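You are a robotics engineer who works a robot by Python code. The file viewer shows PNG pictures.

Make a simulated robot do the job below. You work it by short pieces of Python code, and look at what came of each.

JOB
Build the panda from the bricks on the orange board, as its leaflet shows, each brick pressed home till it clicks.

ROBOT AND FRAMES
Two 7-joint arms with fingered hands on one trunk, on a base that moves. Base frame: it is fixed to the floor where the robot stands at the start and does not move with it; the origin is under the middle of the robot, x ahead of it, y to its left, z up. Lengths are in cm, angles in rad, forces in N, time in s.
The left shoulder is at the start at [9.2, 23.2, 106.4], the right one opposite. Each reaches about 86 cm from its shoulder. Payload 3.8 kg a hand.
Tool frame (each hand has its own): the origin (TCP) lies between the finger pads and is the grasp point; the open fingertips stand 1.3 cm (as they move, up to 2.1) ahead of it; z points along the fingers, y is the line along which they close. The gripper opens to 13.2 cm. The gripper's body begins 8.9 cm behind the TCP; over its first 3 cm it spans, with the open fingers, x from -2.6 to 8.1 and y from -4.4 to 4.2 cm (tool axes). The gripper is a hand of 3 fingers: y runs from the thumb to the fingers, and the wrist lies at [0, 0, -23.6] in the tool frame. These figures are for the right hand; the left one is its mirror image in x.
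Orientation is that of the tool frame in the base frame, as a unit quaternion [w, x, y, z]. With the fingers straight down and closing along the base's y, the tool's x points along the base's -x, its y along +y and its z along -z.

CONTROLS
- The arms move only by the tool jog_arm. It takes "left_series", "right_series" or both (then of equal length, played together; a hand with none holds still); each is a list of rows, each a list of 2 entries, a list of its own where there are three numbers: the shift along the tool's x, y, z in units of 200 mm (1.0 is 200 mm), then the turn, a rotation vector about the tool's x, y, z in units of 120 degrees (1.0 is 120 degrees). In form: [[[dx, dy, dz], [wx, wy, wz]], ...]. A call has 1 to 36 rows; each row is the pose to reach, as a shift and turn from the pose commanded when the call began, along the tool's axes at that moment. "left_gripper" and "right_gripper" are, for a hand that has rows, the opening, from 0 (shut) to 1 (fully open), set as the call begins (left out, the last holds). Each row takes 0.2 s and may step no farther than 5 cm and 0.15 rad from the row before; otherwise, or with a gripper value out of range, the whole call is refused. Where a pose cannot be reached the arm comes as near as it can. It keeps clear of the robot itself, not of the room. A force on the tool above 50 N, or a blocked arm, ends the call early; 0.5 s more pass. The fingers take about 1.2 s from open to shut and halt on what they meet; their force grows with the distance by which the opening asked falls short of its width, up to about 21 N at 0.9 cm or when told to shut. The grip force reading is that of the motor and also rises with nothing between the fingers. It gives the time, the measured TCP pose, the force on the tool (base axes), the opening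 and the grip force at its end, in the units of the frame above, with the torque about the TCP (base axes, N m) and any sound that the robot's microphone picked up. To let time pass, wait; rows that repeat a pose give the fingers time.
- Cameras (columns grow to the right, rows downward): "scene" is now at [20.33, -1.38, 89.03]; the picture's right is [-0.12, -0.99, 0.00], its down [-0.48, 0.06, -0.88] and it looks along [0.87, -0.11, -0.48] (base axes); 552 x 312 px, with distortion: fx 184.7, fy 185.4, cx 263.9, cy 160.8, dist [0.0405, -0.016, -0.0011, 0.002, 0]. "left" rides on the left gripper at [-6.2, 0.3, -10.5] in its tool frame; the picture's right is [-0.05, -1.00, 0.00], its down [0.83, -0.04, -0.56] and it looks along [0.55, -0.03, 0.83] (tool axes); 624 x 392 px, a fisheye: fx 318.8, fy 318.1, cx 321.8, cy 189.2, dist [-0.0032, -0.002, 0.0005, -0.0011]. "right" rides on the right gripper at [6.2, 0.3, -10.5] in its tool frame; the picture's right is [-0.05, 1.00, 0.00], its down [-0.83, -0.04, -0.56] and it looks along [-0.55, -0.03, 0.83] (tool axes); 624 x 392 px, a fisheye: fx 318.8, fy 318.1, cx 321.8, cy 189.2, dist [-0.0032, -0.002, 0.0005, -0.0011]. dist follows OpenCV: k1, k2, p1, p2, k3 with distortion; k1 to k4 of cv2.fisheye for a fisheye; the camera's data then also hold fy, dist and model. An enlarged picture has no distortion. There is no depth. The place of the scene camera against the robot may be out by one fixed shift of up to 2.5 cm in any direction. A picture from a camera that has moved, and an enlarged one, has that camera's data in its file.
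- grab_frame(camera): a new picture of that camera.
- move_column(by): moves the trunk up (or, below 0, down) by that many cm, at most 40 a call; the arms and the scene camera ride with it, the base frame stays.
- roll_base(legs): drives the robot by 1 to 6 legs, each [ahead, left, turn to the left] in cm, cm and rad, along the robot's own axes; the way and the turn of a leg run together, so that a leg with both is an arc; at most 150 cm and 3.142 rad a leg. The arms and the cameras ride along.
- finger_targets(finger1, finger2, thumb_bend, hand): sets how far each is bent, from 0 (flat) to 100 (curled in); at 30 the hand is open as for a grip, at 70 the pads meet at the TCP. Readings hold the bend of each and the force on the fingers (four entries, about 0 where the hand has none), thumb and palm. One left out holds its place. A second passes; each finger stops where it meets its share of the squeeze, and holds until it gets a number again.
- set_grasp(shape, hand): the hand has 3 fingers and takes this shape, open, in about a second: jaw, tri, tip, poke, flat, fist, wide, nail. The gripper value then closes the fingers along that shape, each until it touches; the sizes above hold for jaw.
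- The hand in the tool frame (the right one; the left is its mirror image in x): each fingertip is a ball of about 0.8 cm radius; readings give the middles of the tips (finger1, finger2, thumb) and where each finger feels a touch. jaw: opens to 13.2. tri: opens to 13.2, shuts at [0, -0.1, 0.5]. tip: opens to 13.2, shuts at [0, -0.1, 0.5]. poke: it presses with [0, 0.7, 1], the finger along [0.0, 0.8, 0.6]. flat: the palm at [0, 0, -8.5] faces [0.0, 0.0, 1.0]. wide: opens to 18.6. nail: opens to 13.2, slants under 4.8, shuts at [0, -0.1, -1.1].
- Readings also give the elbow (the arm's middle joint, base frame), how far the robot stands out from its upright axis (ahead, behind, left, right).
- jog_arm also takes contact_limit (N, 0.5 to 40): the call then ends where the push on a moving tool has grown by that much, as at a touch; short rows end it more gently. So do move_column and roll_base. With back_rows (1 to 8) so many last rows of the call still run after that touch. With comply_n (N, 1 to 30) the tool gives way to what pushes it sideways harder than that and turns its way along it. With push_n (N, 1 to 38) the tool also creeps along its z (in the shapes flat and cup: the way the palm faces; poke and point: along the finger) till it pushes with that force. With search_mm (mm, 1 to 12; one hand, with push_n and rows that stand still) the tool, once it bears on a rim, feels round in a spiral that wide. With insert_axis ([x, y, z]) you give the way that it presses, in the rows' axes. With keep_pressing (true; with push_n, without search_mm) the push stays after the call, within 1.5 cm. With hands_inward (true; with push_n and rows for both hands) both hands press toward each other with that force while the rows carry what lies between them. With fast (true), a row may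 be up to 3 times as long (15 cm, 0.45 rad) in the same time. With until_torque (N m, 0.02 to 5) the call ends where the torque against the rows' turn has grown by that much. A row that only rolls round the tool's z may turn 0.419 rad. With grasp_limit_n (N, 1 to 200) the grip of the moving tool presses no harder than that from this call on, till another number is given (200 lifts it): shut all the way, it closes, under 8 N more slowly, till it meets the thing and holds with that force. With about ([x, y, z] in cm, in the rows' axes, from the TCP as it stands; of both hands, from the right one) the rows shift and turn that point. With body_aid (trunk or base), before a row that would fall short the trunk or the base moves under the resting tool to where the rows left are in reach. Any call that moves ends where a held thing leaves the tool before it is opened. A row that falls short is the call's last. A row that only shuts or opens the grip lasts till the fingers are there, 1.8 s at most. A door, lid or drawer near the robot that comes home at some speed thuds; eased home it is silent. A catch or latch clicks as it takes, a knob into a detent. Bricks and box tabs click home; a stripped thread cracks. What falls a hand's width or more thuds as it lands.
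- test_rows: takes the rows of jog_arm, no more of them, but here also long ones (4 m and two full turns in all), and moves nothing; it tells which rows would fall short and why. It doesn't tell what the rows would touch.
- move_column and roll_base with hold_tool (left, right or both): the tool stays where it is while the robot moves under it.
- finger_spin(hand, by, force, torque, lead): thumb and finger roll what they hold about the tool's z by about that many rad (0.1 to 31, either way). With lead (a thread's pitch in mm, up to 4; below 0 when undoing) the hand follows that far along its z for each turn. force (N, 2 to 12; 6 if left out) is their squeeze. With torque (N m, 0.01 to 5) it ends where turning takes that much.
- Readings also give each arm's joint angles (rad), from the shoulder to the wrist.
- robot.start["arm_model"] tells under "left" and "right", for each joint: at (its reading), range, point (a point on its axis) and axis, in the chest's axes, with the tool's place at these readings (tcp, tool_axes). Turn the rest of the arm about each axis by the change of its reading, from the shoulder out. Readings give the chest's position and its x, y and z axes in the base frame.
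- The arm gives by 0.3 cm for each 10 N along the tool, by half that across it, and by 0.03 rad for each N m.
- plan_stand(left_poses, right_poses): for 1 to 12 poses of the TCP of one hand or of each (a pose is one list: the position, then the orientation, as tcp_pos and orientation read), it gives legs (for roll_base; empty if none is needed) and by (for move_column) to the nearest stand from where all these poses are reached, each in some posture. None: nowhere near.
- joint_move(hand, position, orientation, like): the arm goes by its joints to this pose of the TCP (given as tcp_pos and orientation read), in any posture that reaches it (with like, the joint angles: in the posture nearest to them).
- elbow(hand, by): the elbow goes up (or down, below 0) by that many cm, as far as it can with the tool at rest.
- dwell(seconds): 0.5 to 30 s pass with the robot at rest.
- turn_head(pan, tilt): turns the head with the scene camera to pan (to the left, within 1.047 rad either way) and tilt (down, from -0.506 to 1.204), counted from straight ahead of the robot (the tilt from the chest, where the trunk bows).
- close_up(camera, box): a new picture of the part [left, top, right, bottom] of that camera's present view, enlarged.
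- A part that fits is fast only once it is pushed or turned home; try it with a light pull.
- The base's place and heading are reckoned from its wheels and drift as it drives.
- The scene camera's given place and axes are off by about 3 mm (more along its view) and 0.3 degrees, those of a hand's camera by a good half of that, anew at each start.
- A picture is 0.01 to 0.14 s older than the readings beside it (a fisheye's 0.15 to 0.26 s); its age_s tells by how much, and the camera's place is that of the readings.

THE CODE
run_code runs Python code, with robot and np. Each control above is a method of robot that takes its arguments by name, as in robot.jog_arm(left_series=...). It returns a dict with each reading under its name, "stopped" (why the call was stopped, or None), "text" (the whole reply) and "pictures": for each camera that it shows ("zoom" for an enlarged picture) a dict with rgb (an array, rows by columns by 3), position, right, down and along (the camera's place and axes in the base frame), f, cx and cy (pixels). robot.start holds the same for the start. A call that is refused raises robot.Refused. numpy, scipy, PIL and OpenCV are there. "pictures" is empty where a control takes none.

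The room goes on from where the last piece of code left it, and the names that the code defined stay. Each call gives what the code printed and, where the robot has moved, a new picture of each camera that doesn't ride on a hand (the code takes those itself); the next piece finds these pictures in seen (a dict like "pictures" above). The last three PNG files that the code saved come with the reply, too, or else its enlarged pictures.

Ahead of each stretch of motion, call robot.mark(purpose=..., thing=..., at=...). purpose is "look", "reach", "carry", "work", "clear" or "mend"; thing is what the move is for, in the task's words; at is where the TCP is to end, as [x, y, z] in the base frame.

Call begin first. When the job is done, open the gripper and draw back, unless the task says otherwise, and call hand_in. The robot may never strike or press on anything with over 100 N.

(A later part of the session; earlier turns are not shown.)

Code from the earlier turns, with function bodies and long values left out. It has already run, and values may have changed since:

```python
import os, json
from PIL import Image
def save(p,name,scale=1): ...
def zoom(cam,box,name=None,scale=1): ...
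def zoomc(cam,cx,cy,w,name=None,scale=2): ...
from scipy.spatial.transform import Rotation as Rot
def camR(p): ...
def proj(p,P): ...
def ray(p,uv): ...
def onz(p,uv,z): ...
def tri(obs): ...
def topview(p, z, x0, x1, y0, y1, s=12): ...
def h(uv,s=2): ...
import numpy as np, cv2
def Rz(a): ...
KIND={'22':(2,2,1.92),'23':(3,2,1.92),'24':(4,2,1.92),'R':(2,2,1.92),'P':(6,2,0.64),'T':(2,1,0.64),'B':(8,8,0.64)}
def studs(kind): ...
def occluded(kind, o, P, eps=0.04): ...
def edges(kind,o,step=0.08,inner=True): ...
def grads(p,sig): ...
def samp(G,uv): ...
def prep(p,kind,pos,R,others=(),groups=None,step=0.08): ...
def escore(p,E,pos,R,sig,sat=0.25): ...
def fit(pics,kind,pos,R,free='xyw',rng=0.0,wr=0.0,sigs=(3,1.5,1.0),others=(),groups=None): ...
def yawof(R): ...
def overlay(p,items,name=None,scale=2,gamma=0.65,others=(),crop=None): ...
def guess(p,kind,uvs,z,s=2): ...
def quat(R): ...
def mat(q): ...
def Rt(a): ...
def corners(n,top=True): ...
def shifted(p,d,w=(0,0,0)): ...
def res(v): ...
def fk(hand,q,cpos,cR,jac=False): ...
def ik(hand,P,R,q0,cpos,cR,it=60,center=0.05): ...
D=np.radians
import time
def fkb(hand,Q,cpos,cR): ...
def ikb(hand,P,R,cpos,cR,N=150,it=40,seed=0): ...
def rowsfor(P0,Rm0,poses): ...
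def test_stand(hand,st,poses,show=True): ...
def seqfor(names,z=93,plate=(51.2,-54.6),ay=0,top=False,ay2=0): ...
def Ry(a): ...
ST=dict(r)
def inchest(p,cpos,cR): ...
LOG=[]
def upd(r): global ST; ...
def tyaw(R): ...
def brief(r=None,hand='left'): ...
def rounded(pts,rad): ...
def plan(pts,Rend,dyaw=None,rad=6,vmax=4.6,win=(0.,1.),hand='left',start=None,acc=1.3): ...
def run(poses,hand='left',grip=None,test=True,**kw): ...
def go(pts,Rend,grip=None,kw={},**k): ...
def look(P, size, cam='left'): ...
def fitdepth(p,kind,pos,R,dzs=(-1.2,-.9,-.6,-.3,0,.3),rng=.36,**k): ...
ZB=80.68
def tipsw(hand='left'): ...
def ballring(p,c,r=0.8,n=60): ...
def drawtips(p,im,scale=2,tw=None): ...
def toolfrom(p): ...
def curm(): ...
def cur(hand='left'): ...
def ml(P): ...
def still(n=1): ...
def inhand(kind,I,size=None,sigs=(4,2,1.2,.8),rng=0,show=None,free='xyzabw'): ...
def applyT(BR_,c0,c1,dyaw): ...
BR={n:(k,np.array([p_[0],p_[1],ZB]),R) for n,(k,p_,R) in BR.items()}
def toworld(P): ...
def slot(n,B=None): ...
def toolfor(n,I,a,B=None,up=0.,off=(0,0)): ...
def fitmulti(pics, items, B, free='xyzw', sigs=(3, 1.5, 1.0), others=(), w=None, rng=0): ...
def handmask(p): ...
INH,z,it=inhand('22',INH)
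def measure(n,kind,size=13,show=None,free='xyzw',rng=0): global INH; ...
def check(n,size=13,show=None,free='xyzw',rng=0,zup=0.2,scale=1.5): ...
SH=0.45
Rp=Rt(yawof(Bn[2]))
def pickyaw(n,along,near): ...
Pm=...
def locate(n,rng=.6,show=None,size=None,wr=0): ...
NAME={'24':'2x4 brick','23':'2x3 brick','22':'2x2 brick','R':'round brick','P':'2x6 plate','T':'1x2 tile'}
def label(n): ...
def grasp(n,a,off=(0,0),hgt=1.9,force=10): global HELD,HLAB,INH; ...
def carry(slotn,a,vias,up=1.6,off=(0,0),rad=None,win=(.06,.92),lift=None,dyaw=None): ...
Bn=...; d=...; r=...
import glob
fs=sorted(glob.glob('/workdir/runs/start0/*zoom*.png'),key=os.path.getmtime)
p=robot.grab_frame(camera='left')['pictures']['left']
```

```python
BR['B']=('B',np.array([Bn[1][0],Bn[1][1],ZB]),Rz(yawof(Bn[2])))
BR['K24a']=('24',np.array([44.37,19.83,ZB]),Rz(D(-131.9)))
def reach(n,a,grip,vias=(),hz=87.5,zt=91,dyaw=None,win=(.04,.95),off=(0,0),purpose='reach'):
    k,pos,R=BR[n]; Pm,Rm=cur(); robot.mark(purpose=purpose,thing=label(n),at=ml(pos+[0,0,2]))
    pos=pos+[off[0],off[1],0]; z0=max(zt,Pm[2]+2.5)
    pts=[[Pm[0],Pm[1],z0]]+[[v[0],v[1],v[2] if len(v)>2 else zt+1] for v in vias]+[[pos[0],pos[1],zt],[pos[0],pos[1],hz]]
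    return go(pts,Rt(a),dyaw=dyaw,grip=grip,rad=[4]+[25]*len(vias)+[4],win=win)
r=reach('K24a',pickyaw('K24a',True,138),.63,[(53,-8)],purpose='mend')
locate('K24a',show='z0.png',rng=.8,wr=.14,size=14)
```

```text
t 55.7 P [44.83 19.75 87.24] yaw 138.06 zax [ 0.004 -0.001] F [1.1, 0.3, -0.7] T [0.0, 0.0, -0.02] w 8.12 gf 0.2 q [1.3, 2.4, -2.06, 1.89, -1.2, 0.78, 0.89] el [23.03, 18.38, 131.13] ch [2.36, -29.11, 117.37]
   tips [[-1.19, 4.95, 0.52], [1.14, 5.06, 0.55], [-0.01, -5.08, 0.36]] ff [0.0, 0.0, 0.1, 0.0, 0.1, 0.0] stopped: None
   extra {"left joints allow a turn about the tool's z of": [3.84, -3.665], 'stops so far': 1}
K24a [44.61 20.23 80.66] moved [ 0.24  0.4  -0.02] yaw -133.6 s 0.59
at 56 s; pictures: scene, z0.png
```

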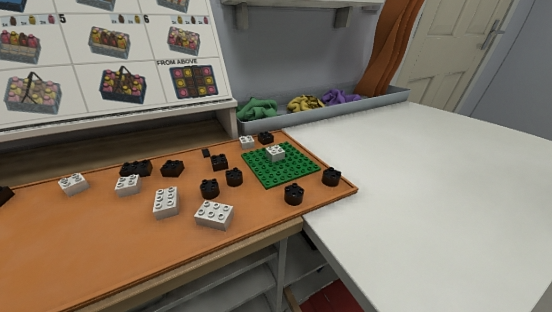

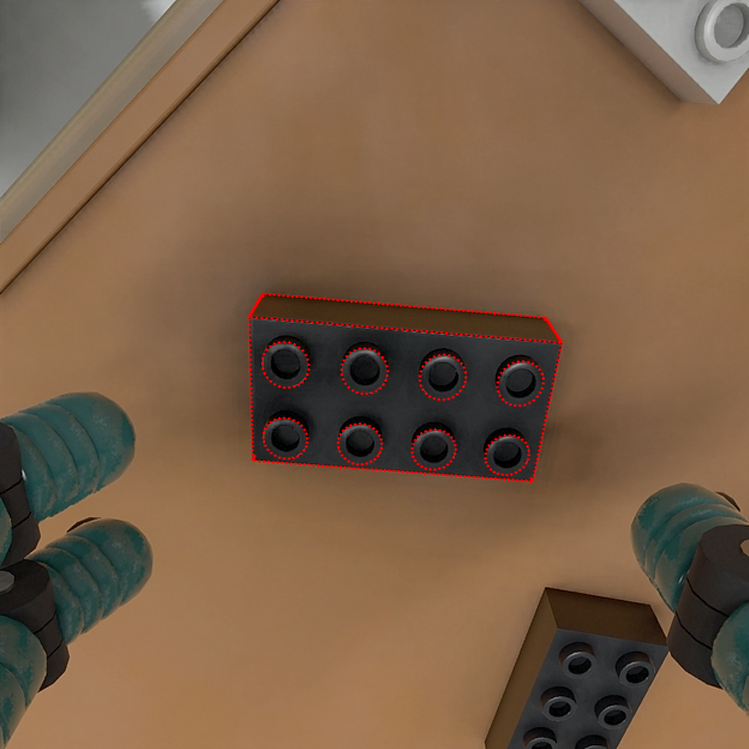

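```python
def grasp(n,a,off=(0,0),hgt=2.05,force=200,show=None):
    global INH,HELD,HLAB,GZ
    k,pos,R=BR[n]; Rg=Rt(a); G=pos+[0,0,hgt]+Rg@np.array([off[0],off[1],0]); HLAB=label(n)
    robot.mark(purpose='reach',thing=HLAB,at=ml(G))
    Pm,Rm=cur(); r=run(plan([G+[0,0,2.2],G],Rg,rad=1.5,vmax=2.4,acc=1.,win=(0,.5)))
    if r is None or r['stopped']: 
        if r: brief(r)
        return False
    r=upd(robot.jog_arm(left_series=still(2),left_gripper=0.0,grasp_limit_n=force)); gripinfo(r)
    time.sleep(.3); Pm,Rm=cur(); INH=(Rg.T@(pos-G),Rg.T@R); INH,GZ,it=inhand(k,INH,rng=.24); HELD=k
    if show: Image.fromarray(drawtips(GZ,overlay(GZ,[it],scale=1.8),1.8)).save(show)
    return r['left_grip_force']>0.6*min(force,20)
def gripinfo(r): print('t',r['time_s'],'grip w',r['left_width'],'gf',r['left_grip_force'],'ff',r['left_finger forces'],'tips',r['left_fingertips'],'touch',r.get('left_touch'),'F',r['left_contact_force'],r.get('heard'),r['stopped'])
ok=grasp('K24a',pickyaw('K24a',True,138),show='z0.png'); print(ok)
```

```text
t 58.8 grip w 5.59 gf 0.1 ff [0.0, 0.0, 0.0, 0.1, 0.0, 0.1] tips [[-1.23, 3.37, 0.68], [1.18, 3.39, 0.6], [-0.07, -4.05, 0.37]] touch None F [-1.3, -2.2, 6.4] None None
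in tool [-0.129 -0.125  2.123] axis [ 0.0019 -0.0002] yaw 90.07 s 0.57
False
at 59 s; pictures: scene, z0.png
```

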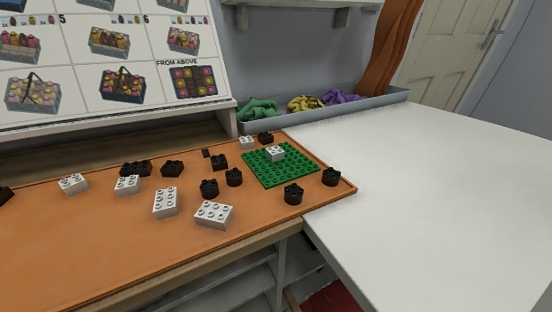

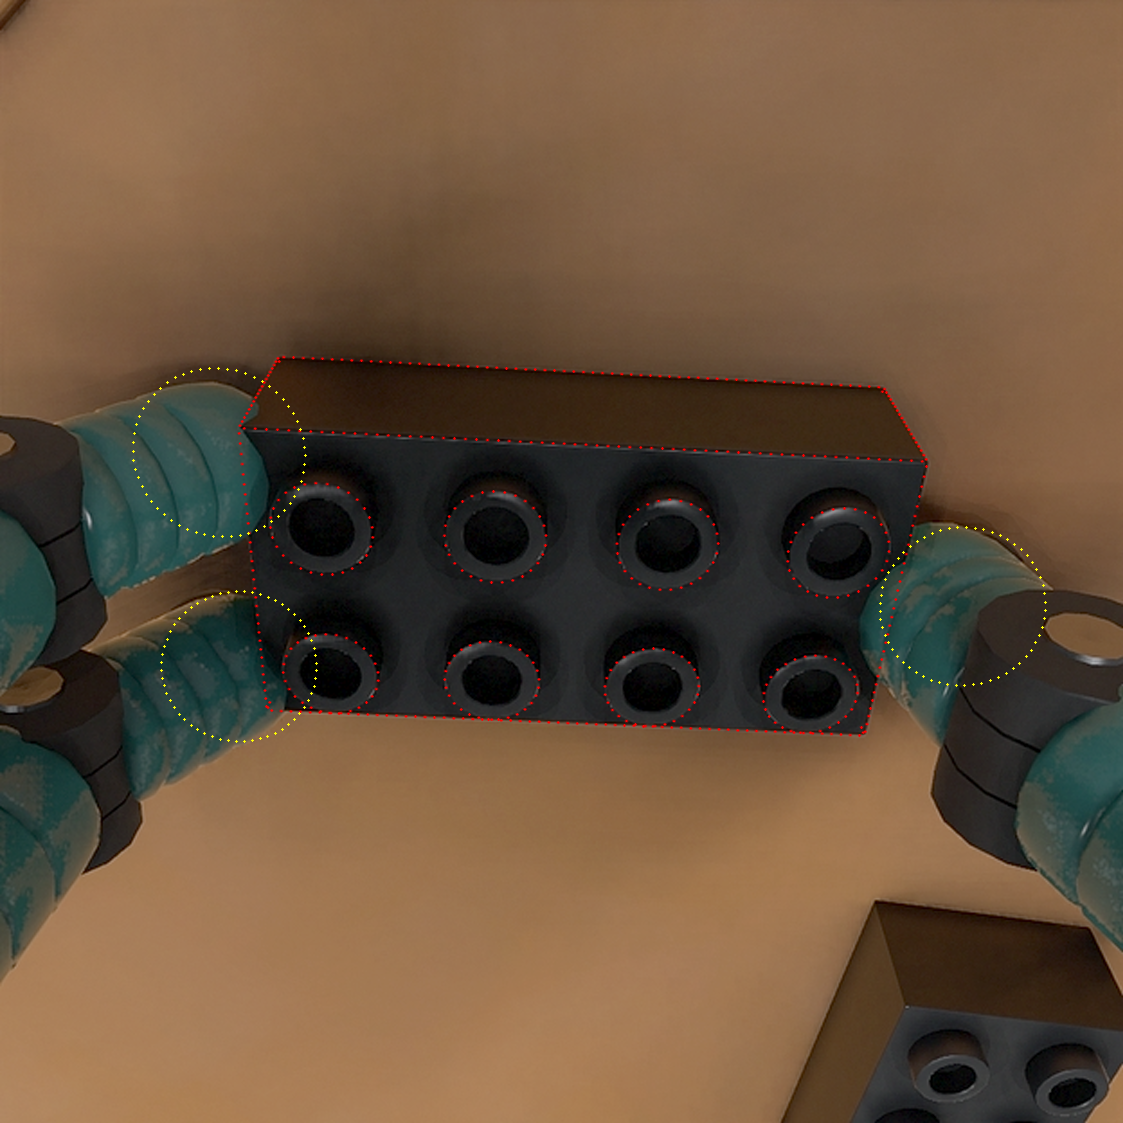

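```python
r=upd(robot.dwell(seconds=0.6)); gripinfo(r); print(r['left_bend'],r['left_wrist_torque'],r.get('left_mean force'))
```

```text
t 59.4 grip w 5.6 gf 0.0 ff [0.0, 0.0, 0.1, 0.1, 0.1, 0.1] tips [[-1.23, 2.98, 0.5], [1.19, 3.12, 0.48], [0.02, -4.47, 0.39]] touch None F [-2.6, -2.7, 5.1] None None
[57.0, 56.0, 49.0] [-0.15, 0.14, 0.1] [-1.6, -1.66, 3.39]
at 59 s; pictures: scene
```

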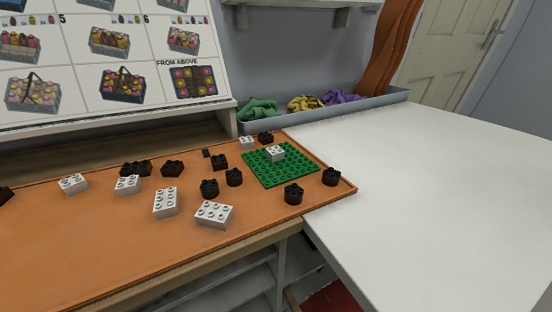

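```python
time.sleep(.3)
INH,GZ,it=inhand('24',INH,rng=.5,size=11)
Image.fromarray(drawtips(GZ,overlay(GZ,[it],scale=1.8,gamma=.5),1.8)[250:950]).save('z0.png')
Pm,Rm=cur()
z=look(Pm+Rm@[0,3.5,.8],4); Image.fromarray(overlay(z,[],scale=1.5,gamma=.5)).save('z1.png')
r=robot.grab_frame(camera='left'); print(r.keys())
```

```text
in tool [-0.094 -0.495  2.003] axis [0.0005 0.0017] yaw 90.04 s 0.59
dict_keys(['stopped', 'text', 'taken', 'pictures'])
at 59 s; pictures: z0.png, z1.png
```

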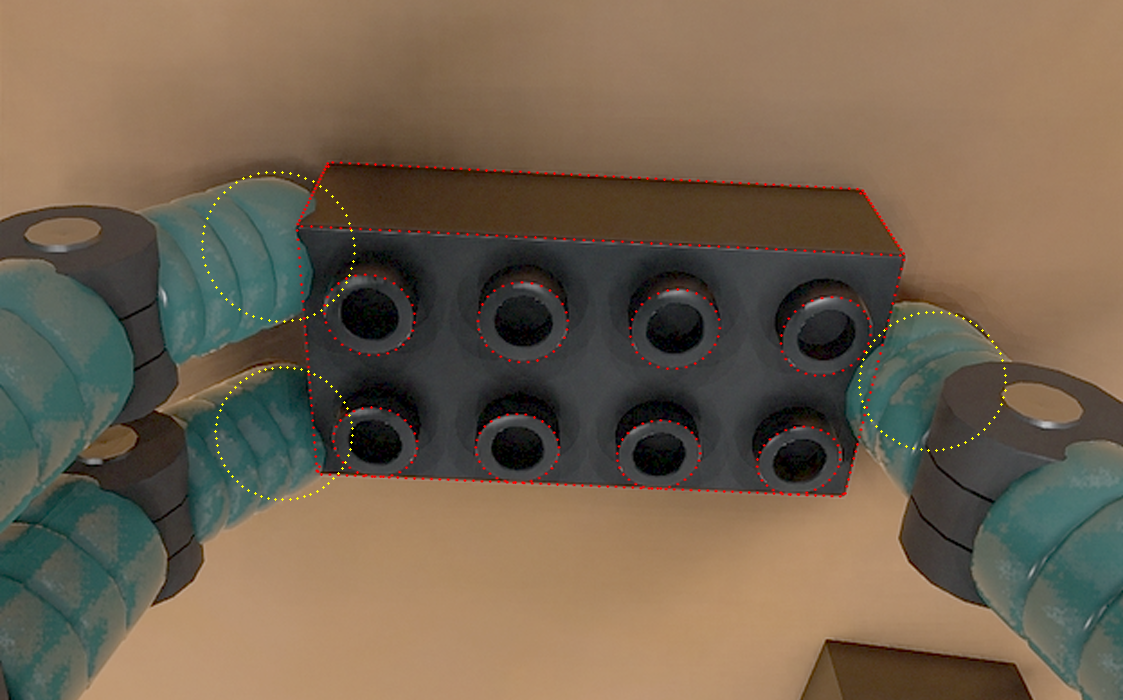

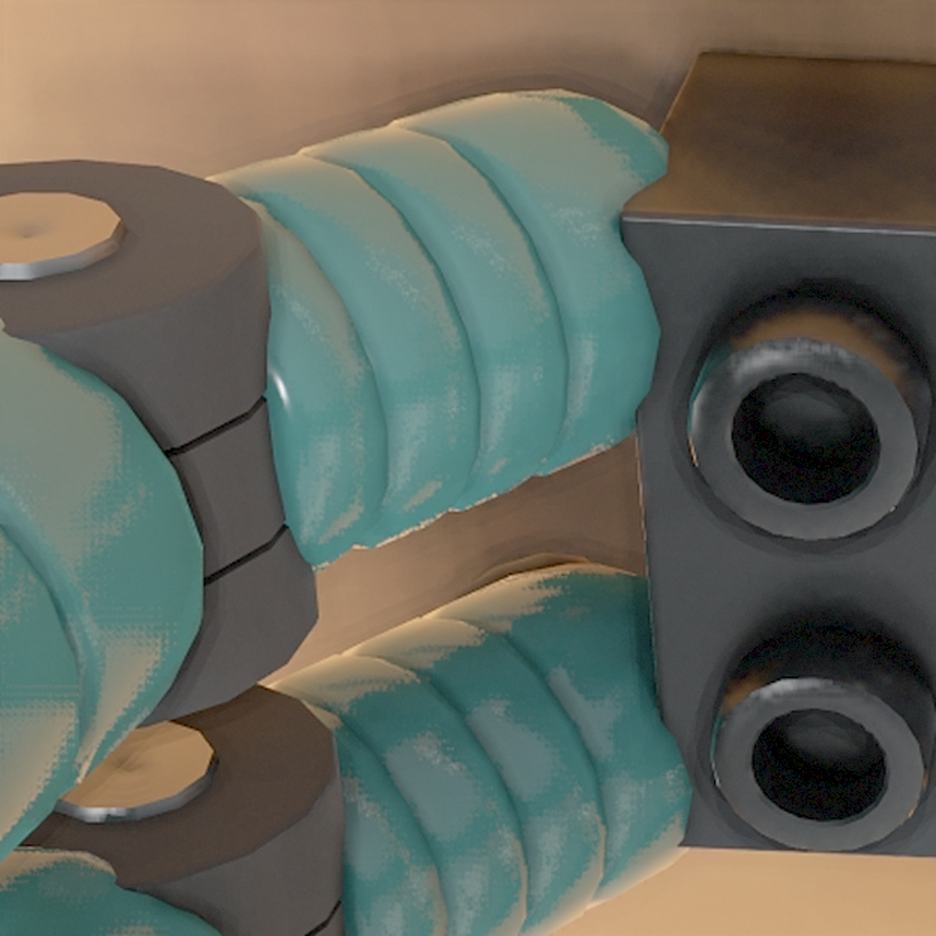

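```python
print([ (l['time_s'],l['left_tcp_pos']) for l in LOG[-3:]])
r=upd(robot.jog_arm(left_series=still(2),left_gripper=4.4/13.2)); gripinfo(r); print(r['left_bend'],r['left_wrist_torque'],r.get('left_mean force'),r['left_tcp_pos'])
time.sleep(.3); INH,GZ,it=inhand('24',INH,rng=.5,size=11)
```

```text
[(56.9, [44.83, 20.31, 82.65]), (58.8, [44.71, 20.26, 82.75]), (59.4, [44.7, 20.28, 82.71])]
t 61.1 grip w 5.2 gf 17.9 ff [0.0, 0.0, 0.0, 0.0, 0.0, 0.1] tips [[-1.15, 2.69, 0.47], [1.21, 2.83, 0.5], [-0.04, -4.23, 0.34]] touch None F [-1.4, -2.0, 3.8] None None
[58.0, 58.0, 50.0] [-0.18, 0.15, -0.03] [-1.26, -1.36, 2.88] [44.68, 20.29, 82.78]
in tool [-0.103 -0.778  2.043] axis [0.0003 0.0169] yaw 90.14 s 0.57
at 61 s; pictures: scene, 433_zoom.png
```

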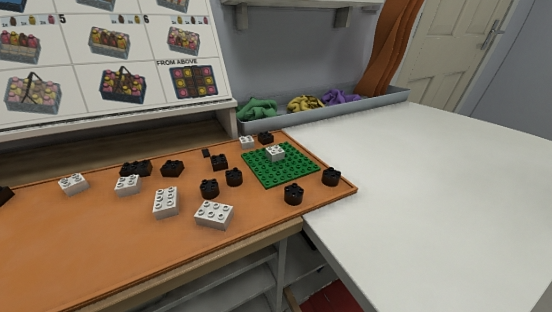

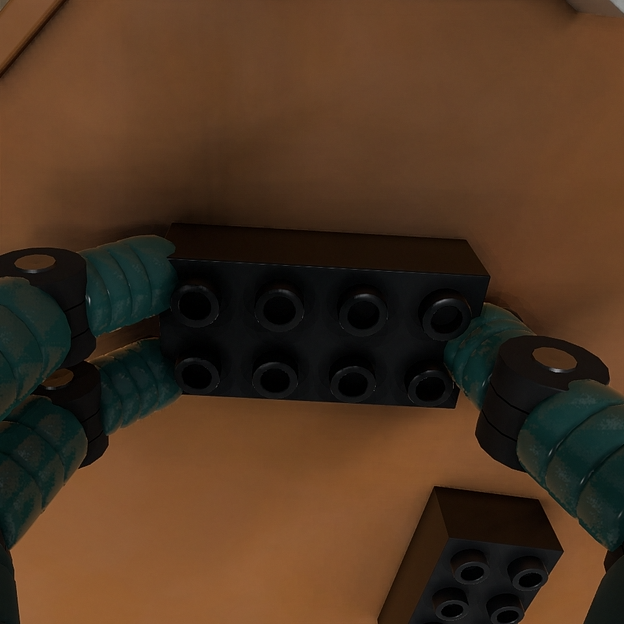

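```python
robot.mark(purpose='carry',thing=HLAB,at=ml(slot('legL')[1]+[0,0,2]))
Pm,Rm=cur(); r=run(plan([Pm+[0,0,4.5]],Rm,vmax=2.5,acc=.7)); gripinfo(r); time.sleep(.3)
INH,GZ,it=inhand('24',INH,rng=.5,size=11)
Image.fromarray(drawtips(GZ,overlay(GZ,[it],scale=1.5,gamma=.5),1.5)[200:800]).save('z0.png')
```

```text
t 62.6 grip w 5.03 gf 15.0 ff [7.9, 7.8, 0.0, 0.0, 15.7, 0.1] tips [[-1.17, 2.62, 0.56], [1.22, 2.64, 0.53], [-0.04, -4.23, 0.34]] touch [[-1.18, 2.43, 0.49], [1.18, 2.41, 0.53], [0.01, -4.0, 0.4]] F [0.3, 0.6, 0.0] None None
in tool [-0.104 -0.844  2.073] axis [0.0017 0.0166] yaw 90.17 s 0.57
at 63 s; pictures: scene, z0.png
```

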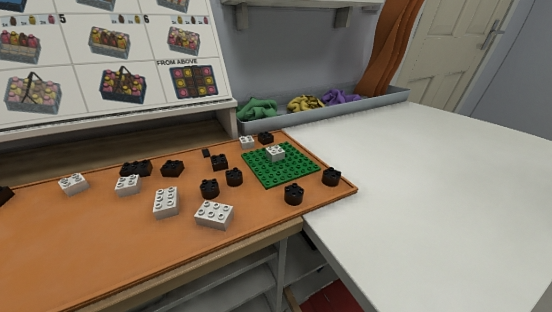

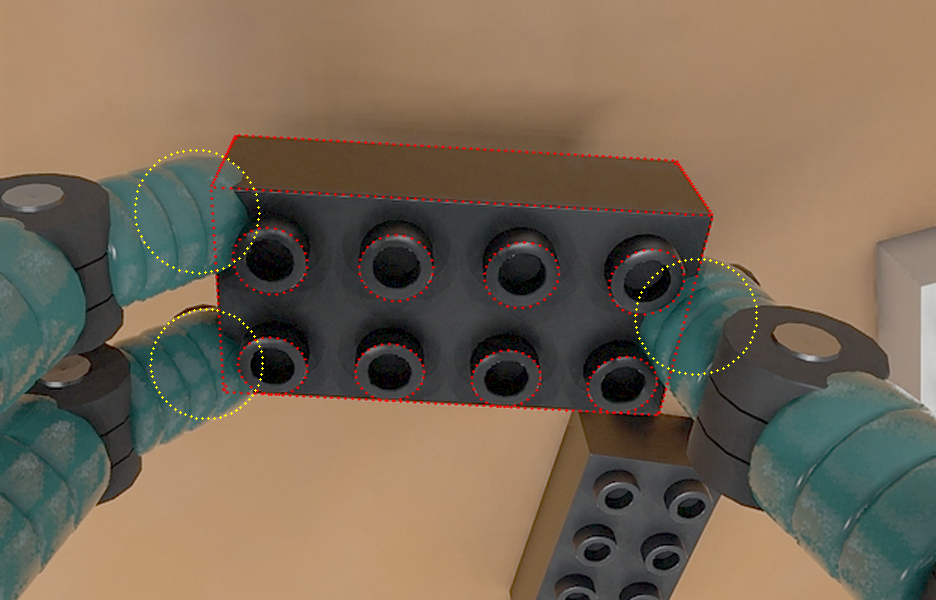

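```python
del BR['K24a']
r=carry('legL',90,[(53,-8)],up=2.8,off=(0,.3))
Bn,it,d=measure('legL','24',show='z0.png',rng=.3,size=15)
```

```text
t 67.1 P [ 48.58 -52.94  86.32] yaw 90.81 zax [-0.017 -0.003] F [1.2, 0.8, 0.0] T [0.0, 0.02, 0.0] w 5.07 gf 16.1 q [1.61, 0.58, -1.44, 1.34, -1.57, 1.36, 1.66] el [48.21, -23.72, 116.0] ch [2.35, -29.08, 117.39]
   tips [[-1.17, 2.62, 0.56], [1.22, 2.64, 0.53], [-0.05, -4.31, 0.44]] ff [8.0, 8.0, 0.0, 0.0, 15.9, 0.1] stopped: None
   extra {'left_touch': [[-1.09, 2.46, 0.43], [1.18, 2.47, 0.53], [0.02, -4.04, 0.36]], "left joints allow a turn about the tool's z of": [4.538, -1.222], 'stops so far': 1}
in tool [-0.083 -0.879  2.094] axis [0.0018 0.015 ] yaw 90.2 s 0.55
plate [ 49.48 -56.42  80.47] 0.61 s 0.6 | brick-slot [0.064 0.4   3.04 ] yaw 0.07 tilt [0.001 0.001]
at 67 s; pictures: scene, z0.png
```

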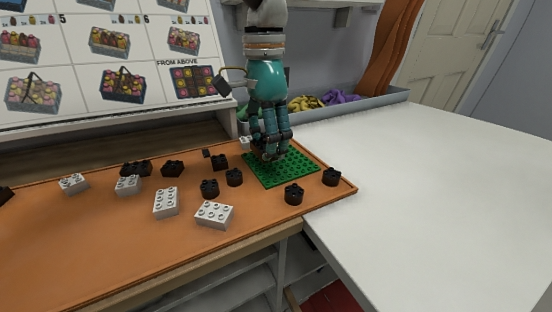

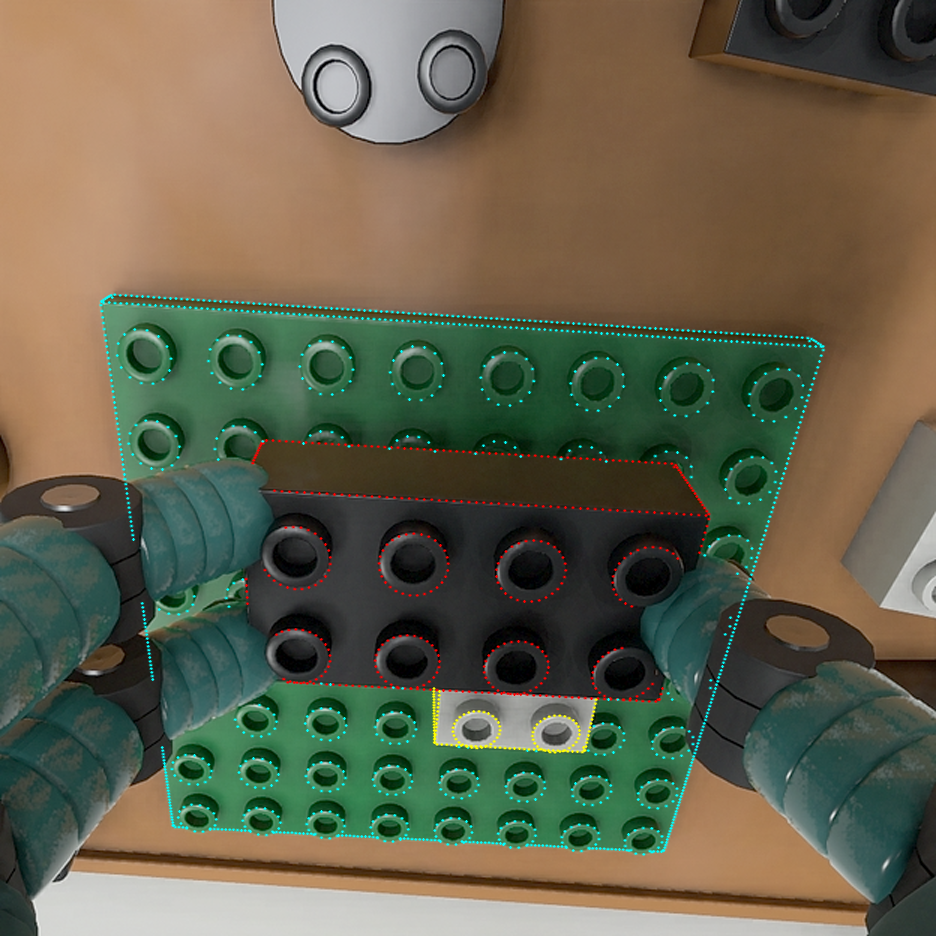

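```python
def setB(Bn): BR['B']=('B',np.array([Bn[1][0],Bn[1][1],ZB]),Rz(yawof(Bn[2])))
def lower(n,Bn,a,off=(0,0),size=14,up1=.72,up2=.26,show=None):
    # from the hover: down beside any neighbour, look once more, then onto the studs
    Pm,Rm=cur(); P1,R1=toolfor(n,INH,D(a),B=Bn,up=up1,off=off); poses=[]
    if Pm[2]-P1[2]>.5:
        poses=plan([P1+[0,0,min(1.5,(Pm[2]-P1[2])*.7)],P1],R1,rad=.6,vmax=1.3,acc=.7,win=(0,.5))
        r=run(poses)
        if r['stopped'] or 'heard' in r: brief(r)
        time.sleep(.3); setB(Bn); Bn,it,d=measure(n,HELD,size=size,rng=.2)
    P2,R2=toolfor(n,INH,D(a),B=Bn,up=0)
    r=run([(P2+[0,0,.6],R2),(P2+[0,0,.42],R2),(P2+[0,0,up2],R2)]); print('F',r['left_contact_force'],r['left_wrist_torque'],r.get('heard'),r['stopped']); time.sleep(.3)
    setB(Bn); return measure(n,HELD,size=size,show=show,rng=.1)
Bn,it,d=lower('legL',Bn,90,off=(0,.15),show='z0.png')
zs=look(slot('legL')[1]+[0,0,1],14,'scene'); save(zs,'z1.png',1.6)
```

```text
in tool [-0.084 -0.887  2.088] axis [0.0011 0.0177] yaw 90.15 s 0.51
plate [ 49.44 -56.52  80.62] 0.5 s 0.6 | brick-slot [-0.067 -0.036  0.675] yaw 0.22 tilt [-0.004  0.001]
F [-1.3, -0.4, 2.5] [0.06, -0.07, -0.02] None None
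in tool [-0.127 -0.885  2.011] axis [0.013  0.0216] yaw 90.21 s 0.51
plate [ 49.49 -56.51  80.73] 0.57 s 0.61 | brick-slot [-0.173  0.082  0.426] yaw 0.06 tilt [ 0.002 -0.013]
at 69 s; pictures: scene, z0.png, z1.png
```

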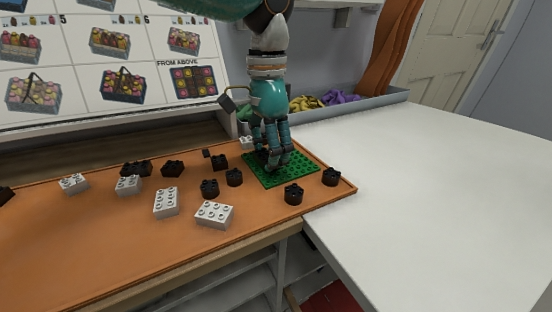

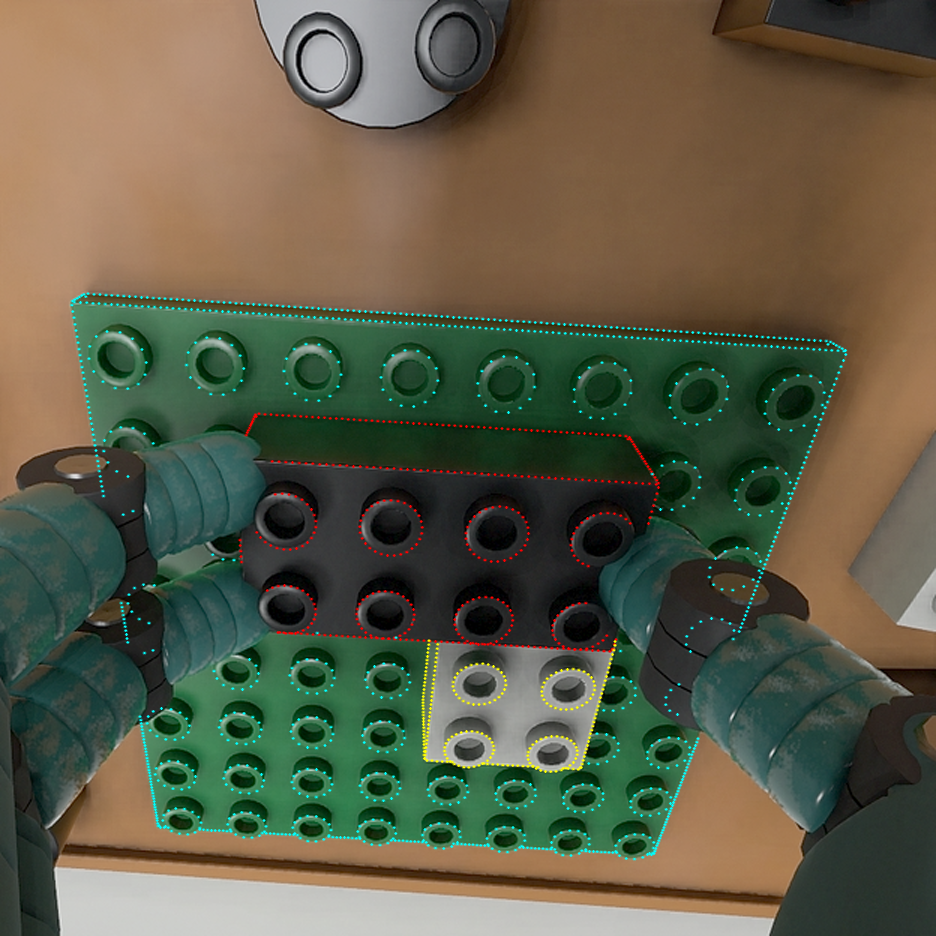

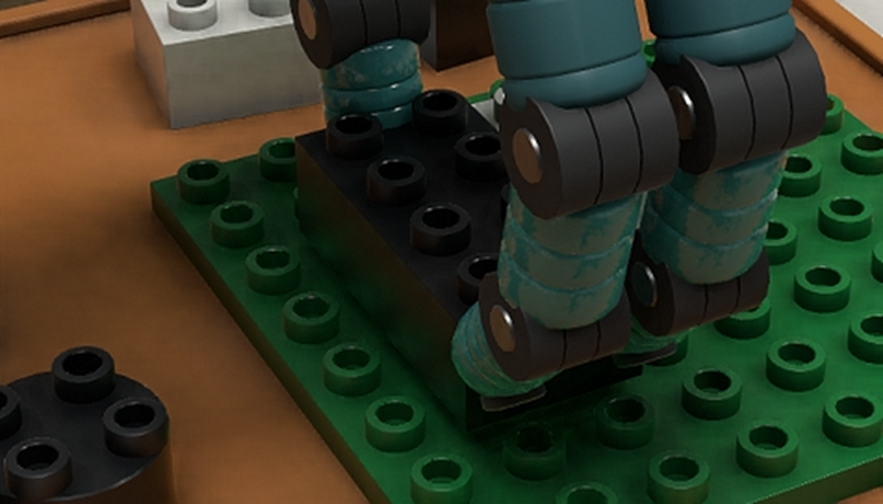

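```python
def nudge(n,Bn,d,dz=-.1,size=14,show=None):
    Pm,Rm=cur(); dv=Bn[2]@np.array([-d[0],-d[1],0])
    r=run([(Pm+dv,Rm),(Pm+dv+[0,0,dz],Rm)],test=False); print('F',r['left_contact_force'],r['left_wrist_torque'],r.get('heard'),r['stopped']); time.sleep(.3)
    setB(Bn); return measure(n,HELD,size=size,show=show,rng=.1)
Bn,it,d=nudge('legL',Bn,d)
```

```text
F [-2.0, 2.1, 9.9] [-0.01, 0.16, -0.01] None None
in tool [-0.131 -0.692  1.711] axis [0.0163 0.0287] yaw 89.78 s 0.53
plate [ 49.22 -56.56  80.94] 1.25 s 0.61 | brick-slot [0.084 0.023 0.248] yaw -0.1 tilt [-0.005 -0.017]
at 71 s; pictures: scene, 491_zoom.png, 494_zoom.png
```

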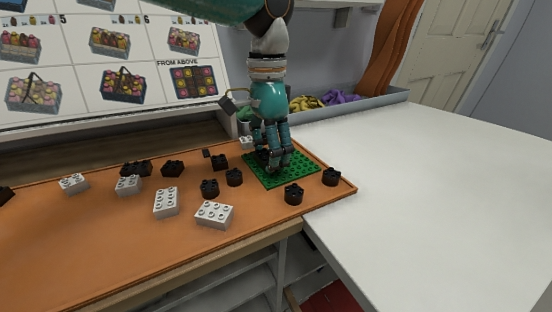

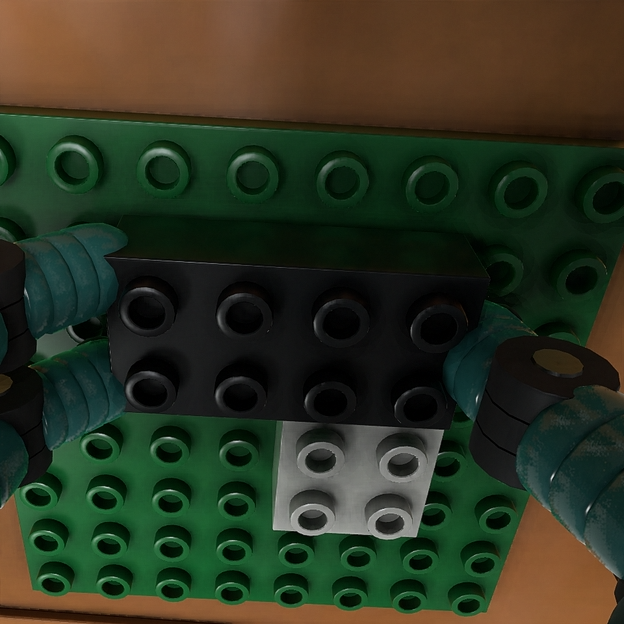

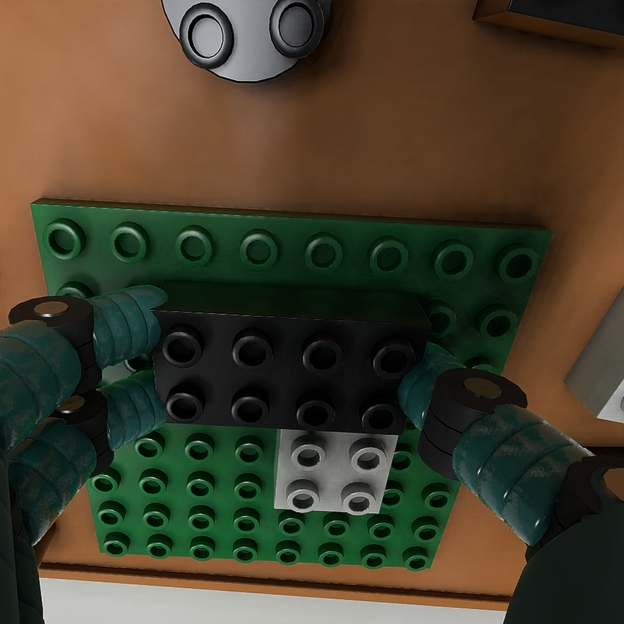

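```python
for l in LOG[-5:]: print(l['time_s'],l['left_tcp_pos'],l['left_contact_force'],l['left_joint angles'],l['chest position'],l['trunk travel left (down, up)'],l['left_fingertips'],l['left_width'],l['left_grip_force'])
print(cur()[0])
```

```text
62.6 [44.81, 20.4, 87.19] [0.3, 0.6, 0.0] [1.272, 2.384, -2.053, 1.871, -1.166, 0.761, 0.822] [2.36, -29.1, 117.37] [-47.0, 1.2] [[-1.17, 2.62, 0.56], [1.22, 2.64, 0.53], [-0.04, -4.23, 0.34]] 5.03 15.0
67.1 [48.58, -52.94, 86.32] [1.2, 0.8, 0.0] [1.606, 0.576, -1.442, 1.342, -1.573, 1.36, 1.662] [2.35, -29.08, 117.39] [-47.0, 1.2] [[-1.17, 2.62, 0.56], [1.22, 2.64, 0.53], [-0.05, -4.31, 0.44]] 5.07 16.1
68.1 [48.54, -53.46, 84.04] [0.7, 0.5, 1.2] [1.576, 0.536, -1.457, 1.293, -1.595, 1.33, 1.649] [2.34, -29.08, 117.39] [-47.0, 1.2] [[-1.17, 2.62, 0.56], [1.22, 2.64, 0.53], [-0.05, -4.31, 0.44]] 5.08 16.1
69.2 [48.44, -53.39, 83.84] [-1.3, -0.4, 2.5] [1.573, 0.536, -1.456, 1.286, -1.588, 1.332, 1.641] [2.25, -29.17, 117.4] [-47.0, 1.2] [[-1.17, 2.62, 0.56], [1.22, 2.64, 0.53], [-0.05, -4.31, 0.44]] 5.17 18.2
70.1 [48.84, -53.42, 83.61] [-2.0, 2.1, 9.9] [1.569, 0.527, -1.457, 1.265, -1.59, 1.328, 1.628] [2.26, -29.16, 117.4] [-47.0, 1.2] [[-1.19, 2.82, 0.51], [1.21, 2.82, 0.55], [0.01, -4.17, 0.41]] 5.2 19.0
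[ 48.56134145 -53.5024653   83.59826909]
at 71 s; pictures: none, as the robot has not moved
```

```python
for i in range(4): print(curm()[0]); time.sleep(.2)
cpl=np.array(LOG[-1]['chest position']); cRl=np.array(LOG[-1]['chest axes']).T
for l in LOG[-4:]: print(np.round(fk('left',l['left_joint angles'],cpl,cRl)[0],2))
CACHE={}
def camcached():
    if CACHE.get('n')!=len(LOG):
        p=robot.grab_frame(camera='left')['pictures']['left']; CACHE.update(n=len(LOG),p=p)
    return CACHE['p']
def cur(hand='left'):
    if hand=='left': return toolfrom(camcached())
    return np.array(ST[hand+'_tcp_pos'],float),mat(ST[hand+'_orientation'])
def look(P,size,cam='left'):
    p=camcached() if cam=='left' else robot.grab_frame(camera=cam)['pictures'][cam]
    if cam=='scene': p=shifted(p,SDN)
    uv=proj(p,P)[0]; d=np.linalg.norm(np.array(P)-p['position'])
    w=size/d*p['f']/2; Hh,Ww=p['rgb'].shape[:2]; hh=w if cam!='scene' else w*Hh/Ww
    box=[max(0,uv[0]-w),max(0,uv[1]-hh),min(Ww,uv[0]+w),min(Hh,uv[1]+hh)]
    z=robot.close_up(camera=cam,box=[float(b) for b in box])['pictures']['zoom']; z=dict(z)
    if cam=='left' and np.abs(z['position']-p['position']).max()>.03: print('   (pose reading changed by',np.round(z['position']-p['position'],2),')')
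    for k in('position','right','down','along'): z[k]=p[k]
    return z
SDN=np.zeros(3)
Bn,it,d=measure('legL','24',size=14,rng=.1)
zs=look(slot('legL')[1]+[0,0,1],22,'scene'); Bs,s=fitmulti([zs],[Bn,slot('w1',Bn)],Bn,rng=2.0,sigs=(3,1.5,1),free='xyz',others=[it]); print(Bs[1]-Bn[1],s)
Image.fromarray(overlay(zs,[Bs,it],scale=2)).save('z0.png')
```

```text
[ 48.56134145 -53.5024653   83.59826909]
[ 48.56134145 -53.5024653   83.59826909]
[ 48.56134145 -53.5024653   83.59826909]
[ 48.56134145 -53.5024653   83.59826909]
[ 48.56 -53.    86.39]
[ 48.4  -53.53  84.02]
[ 48.44 -53.41  83.9 ]
[ 48.71 -53.58  83.56]
in tool [-0.141 -0.654  1.717] axis [0.0172 0.028 ] yaw 89.66 s 0.53
plate [ 49.23 -56.56  80.94] 1.25 s 0.61 | brick-slot [0.016 0.007 0.288] yaw 0.05 tilt [-0.004 -0.017]
[-0.88376719  0.20107603  0.75416467] 0.36639639963827525
at 71 s; pictures: z0.png
```

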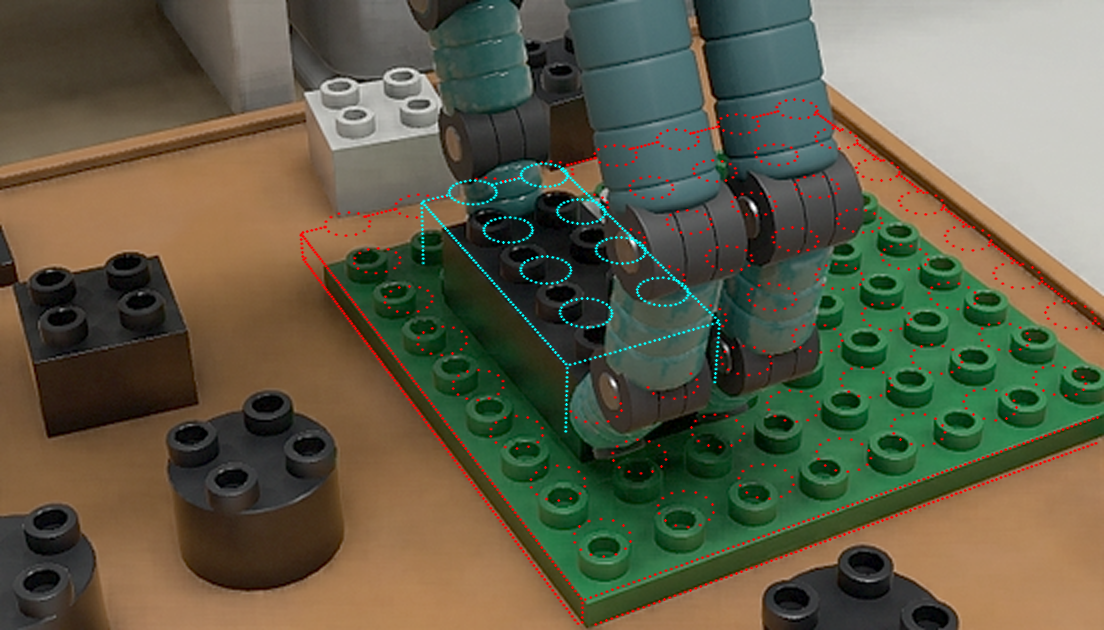

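```python
def release(n,Bn,w,wp=4.6,press_at=(0,0),tilt=0.0):
    # open and rise, ending with the thumb over the brick's middle
    Pm,Rm=cur(); k,ps,Rs=slot(n,Bn); H=KIND[k][2]+(0 if k=='T' else SH)
    a=yawof(Bn[2])+np.pi/2*np.round((tyaw(Rm)-yawof(Bn[2]))/(np.pi/2)); Rp=Rt(a)@Rot.from_rotvec([tilt,0,0]).as_matrix()
    c=ps+Bn[2]@np.array([press_at[0],press_at[1],0])+[0,0,H+.3+.85+.5]; Pp=c-Rp@np.array([0,-(wp/2+.95),.4])
    robot.mark(purpose='work',thing='press '+HLAB+' home',at=ml(Pp-[0,0,1]))
    f=max(0,ST['left_contact_force'][2])*.03; up=Pp[2]-Pm[2]+f
    poses=[(Pm+[0,0,f*.7],Rm),(Pm+[0,0,f+.1],Rm),(Pm+[0,0,f+.1+.35*(up-f)],Rm),(Pm+[0,0,up-.3],Rm)]
    if abs(w-wp)>.05:
        r=run(poses,grip=w/13.2); 
        if r['stopped'] or 'heard' in r: brief(r)
        P1=cur()[0]; Pq=P1+(Pp+[0,0,f]-poses[-1][0]); r=run([(P1+(Pq-P1)*t,Rp) for t in(.25,.65,1)],grip=wp/13.2)
    else:
        P1=poses[-1][0]; Pq=Pp+[0,0,f]; r=run(poses+[(P1+(Pq-P1)*t+[0,0,.3*(1-t)],Rp) for t in(.3,.75,1)],grip=w/13.2)
    gripinfo(r); time.sleep(.3); return Rp
def thumb_off(n,Bn,press_at=(0,0)):
    k,ps,Rs=slot(n,Bn); Pm,Rm=cur(); t=np.array(ST['left_fingertips'][2]); t[0]=0
    return Pm+Rm@t-ps-Bn[2]@np.array([press_at[0],press_at[1],0])
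setB(Bn)
Rp=release('legL',Bn,9.0)
Bn,it,d=check('legL',size=15,zup=.15,rng=.3,show='z0.png'); print('thumb over slot',thumb_off('legL',Bn))
```

```text
t 73.0 grip w 5.1 gf 0.0 ff [0.0, 0.0, 0.0, 0.0, 0.0, 0.1] tips [[-1.25, 3.2, 0.52], [1.19, 3.24, 0.5], [0.02, -3.59, 0.32]] touch None F [0.0, 0.5, 0.4] None None
plate [ 49.31 -56.68  80.85] 1.29 s 0.59 | brick-slot [0.005 0.01  0.307] yaw 0.07 tilt [-0.001 -0.019] s 0.51
thumb over slot [0.61361654 0.0121907  4.2418833 ]
at 73 s; pictures: scene, z0.png
```

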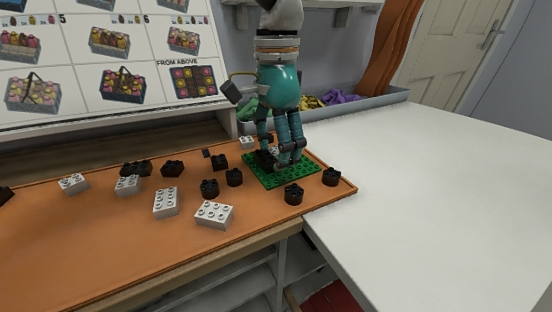

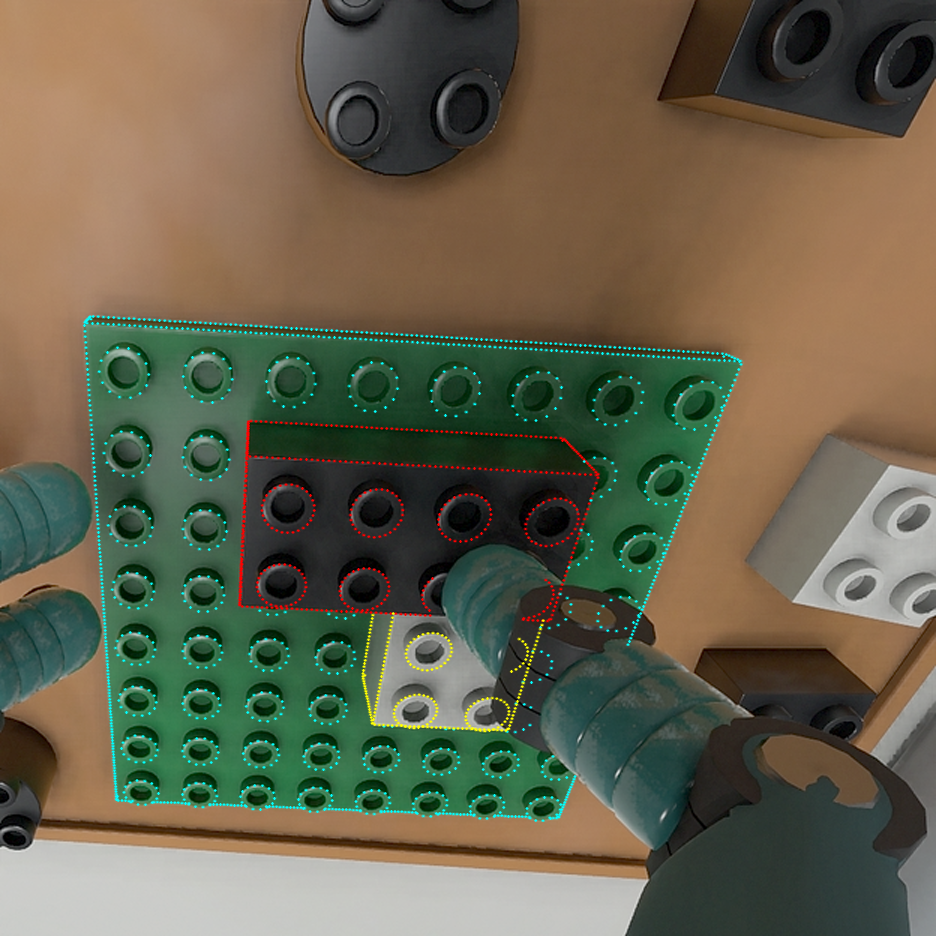

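```python
def press(n,Bn,force,rows=7,press_at=(0,0),wp=4.6,show=None,size=15):
    k,ps,Rs=slot(n,Bn); Pm,Rm=cur(); t=Pm+Rm@np.array([0,-(wp/2+.95),.4]); e=ps+Bn[2]@np.array([press_at[0],press_at[1],0])-t; e[2]=0
    row=rowsfor(Pm,Rm,[(Pm+e,Rm)])
    r=upd(robot.jog_arm(left_series=row*rows,push_n=force)); print('e',np.round(e,2),'heard',r.get('heard'),'T',r['left_wrist_torque'],'mean',r.get('left_mean force')); gripinfo(r); time.sleep(.3)
    setB(Bn); return r,check(n,size=size,zup=.08,rng=.2,show=show)
r,(Bn,it,d)=press('legL',Bn,30,show='z0.png')
zs=look(slot('legL')[1]+[0,0,1],20,'scene'); save(zs,'z1.png',2)
```

```text
e [-0.27 -0.    0.  ] heard click T [0.13, -1.02, 0.24] mean [0.09, 2.74, 17.76]
t 74.9 grip w 4.57 gf 0.0 ff [0.0, 0.0, 0.1, 0.1, 32.1, 0.0] tips [[-1.18, 3.0, 0.42], [1.21, 3.11, 0.51], [-0.06, -2.97, 0.28]] touch [None, None, [-0.16, -3.25, 1.08]] F [-1.1, 5.5, 31.2] click None
plate [ 49.31 -56.52  80.92] 1.08 s 0.63 | brick-slot [ 0.    -0.021 -0.007] yaw 0.07 tilt [-0.004 -0.   ] s 0.47
at 75 s; pictures: scene, z0.png, z1.png
```

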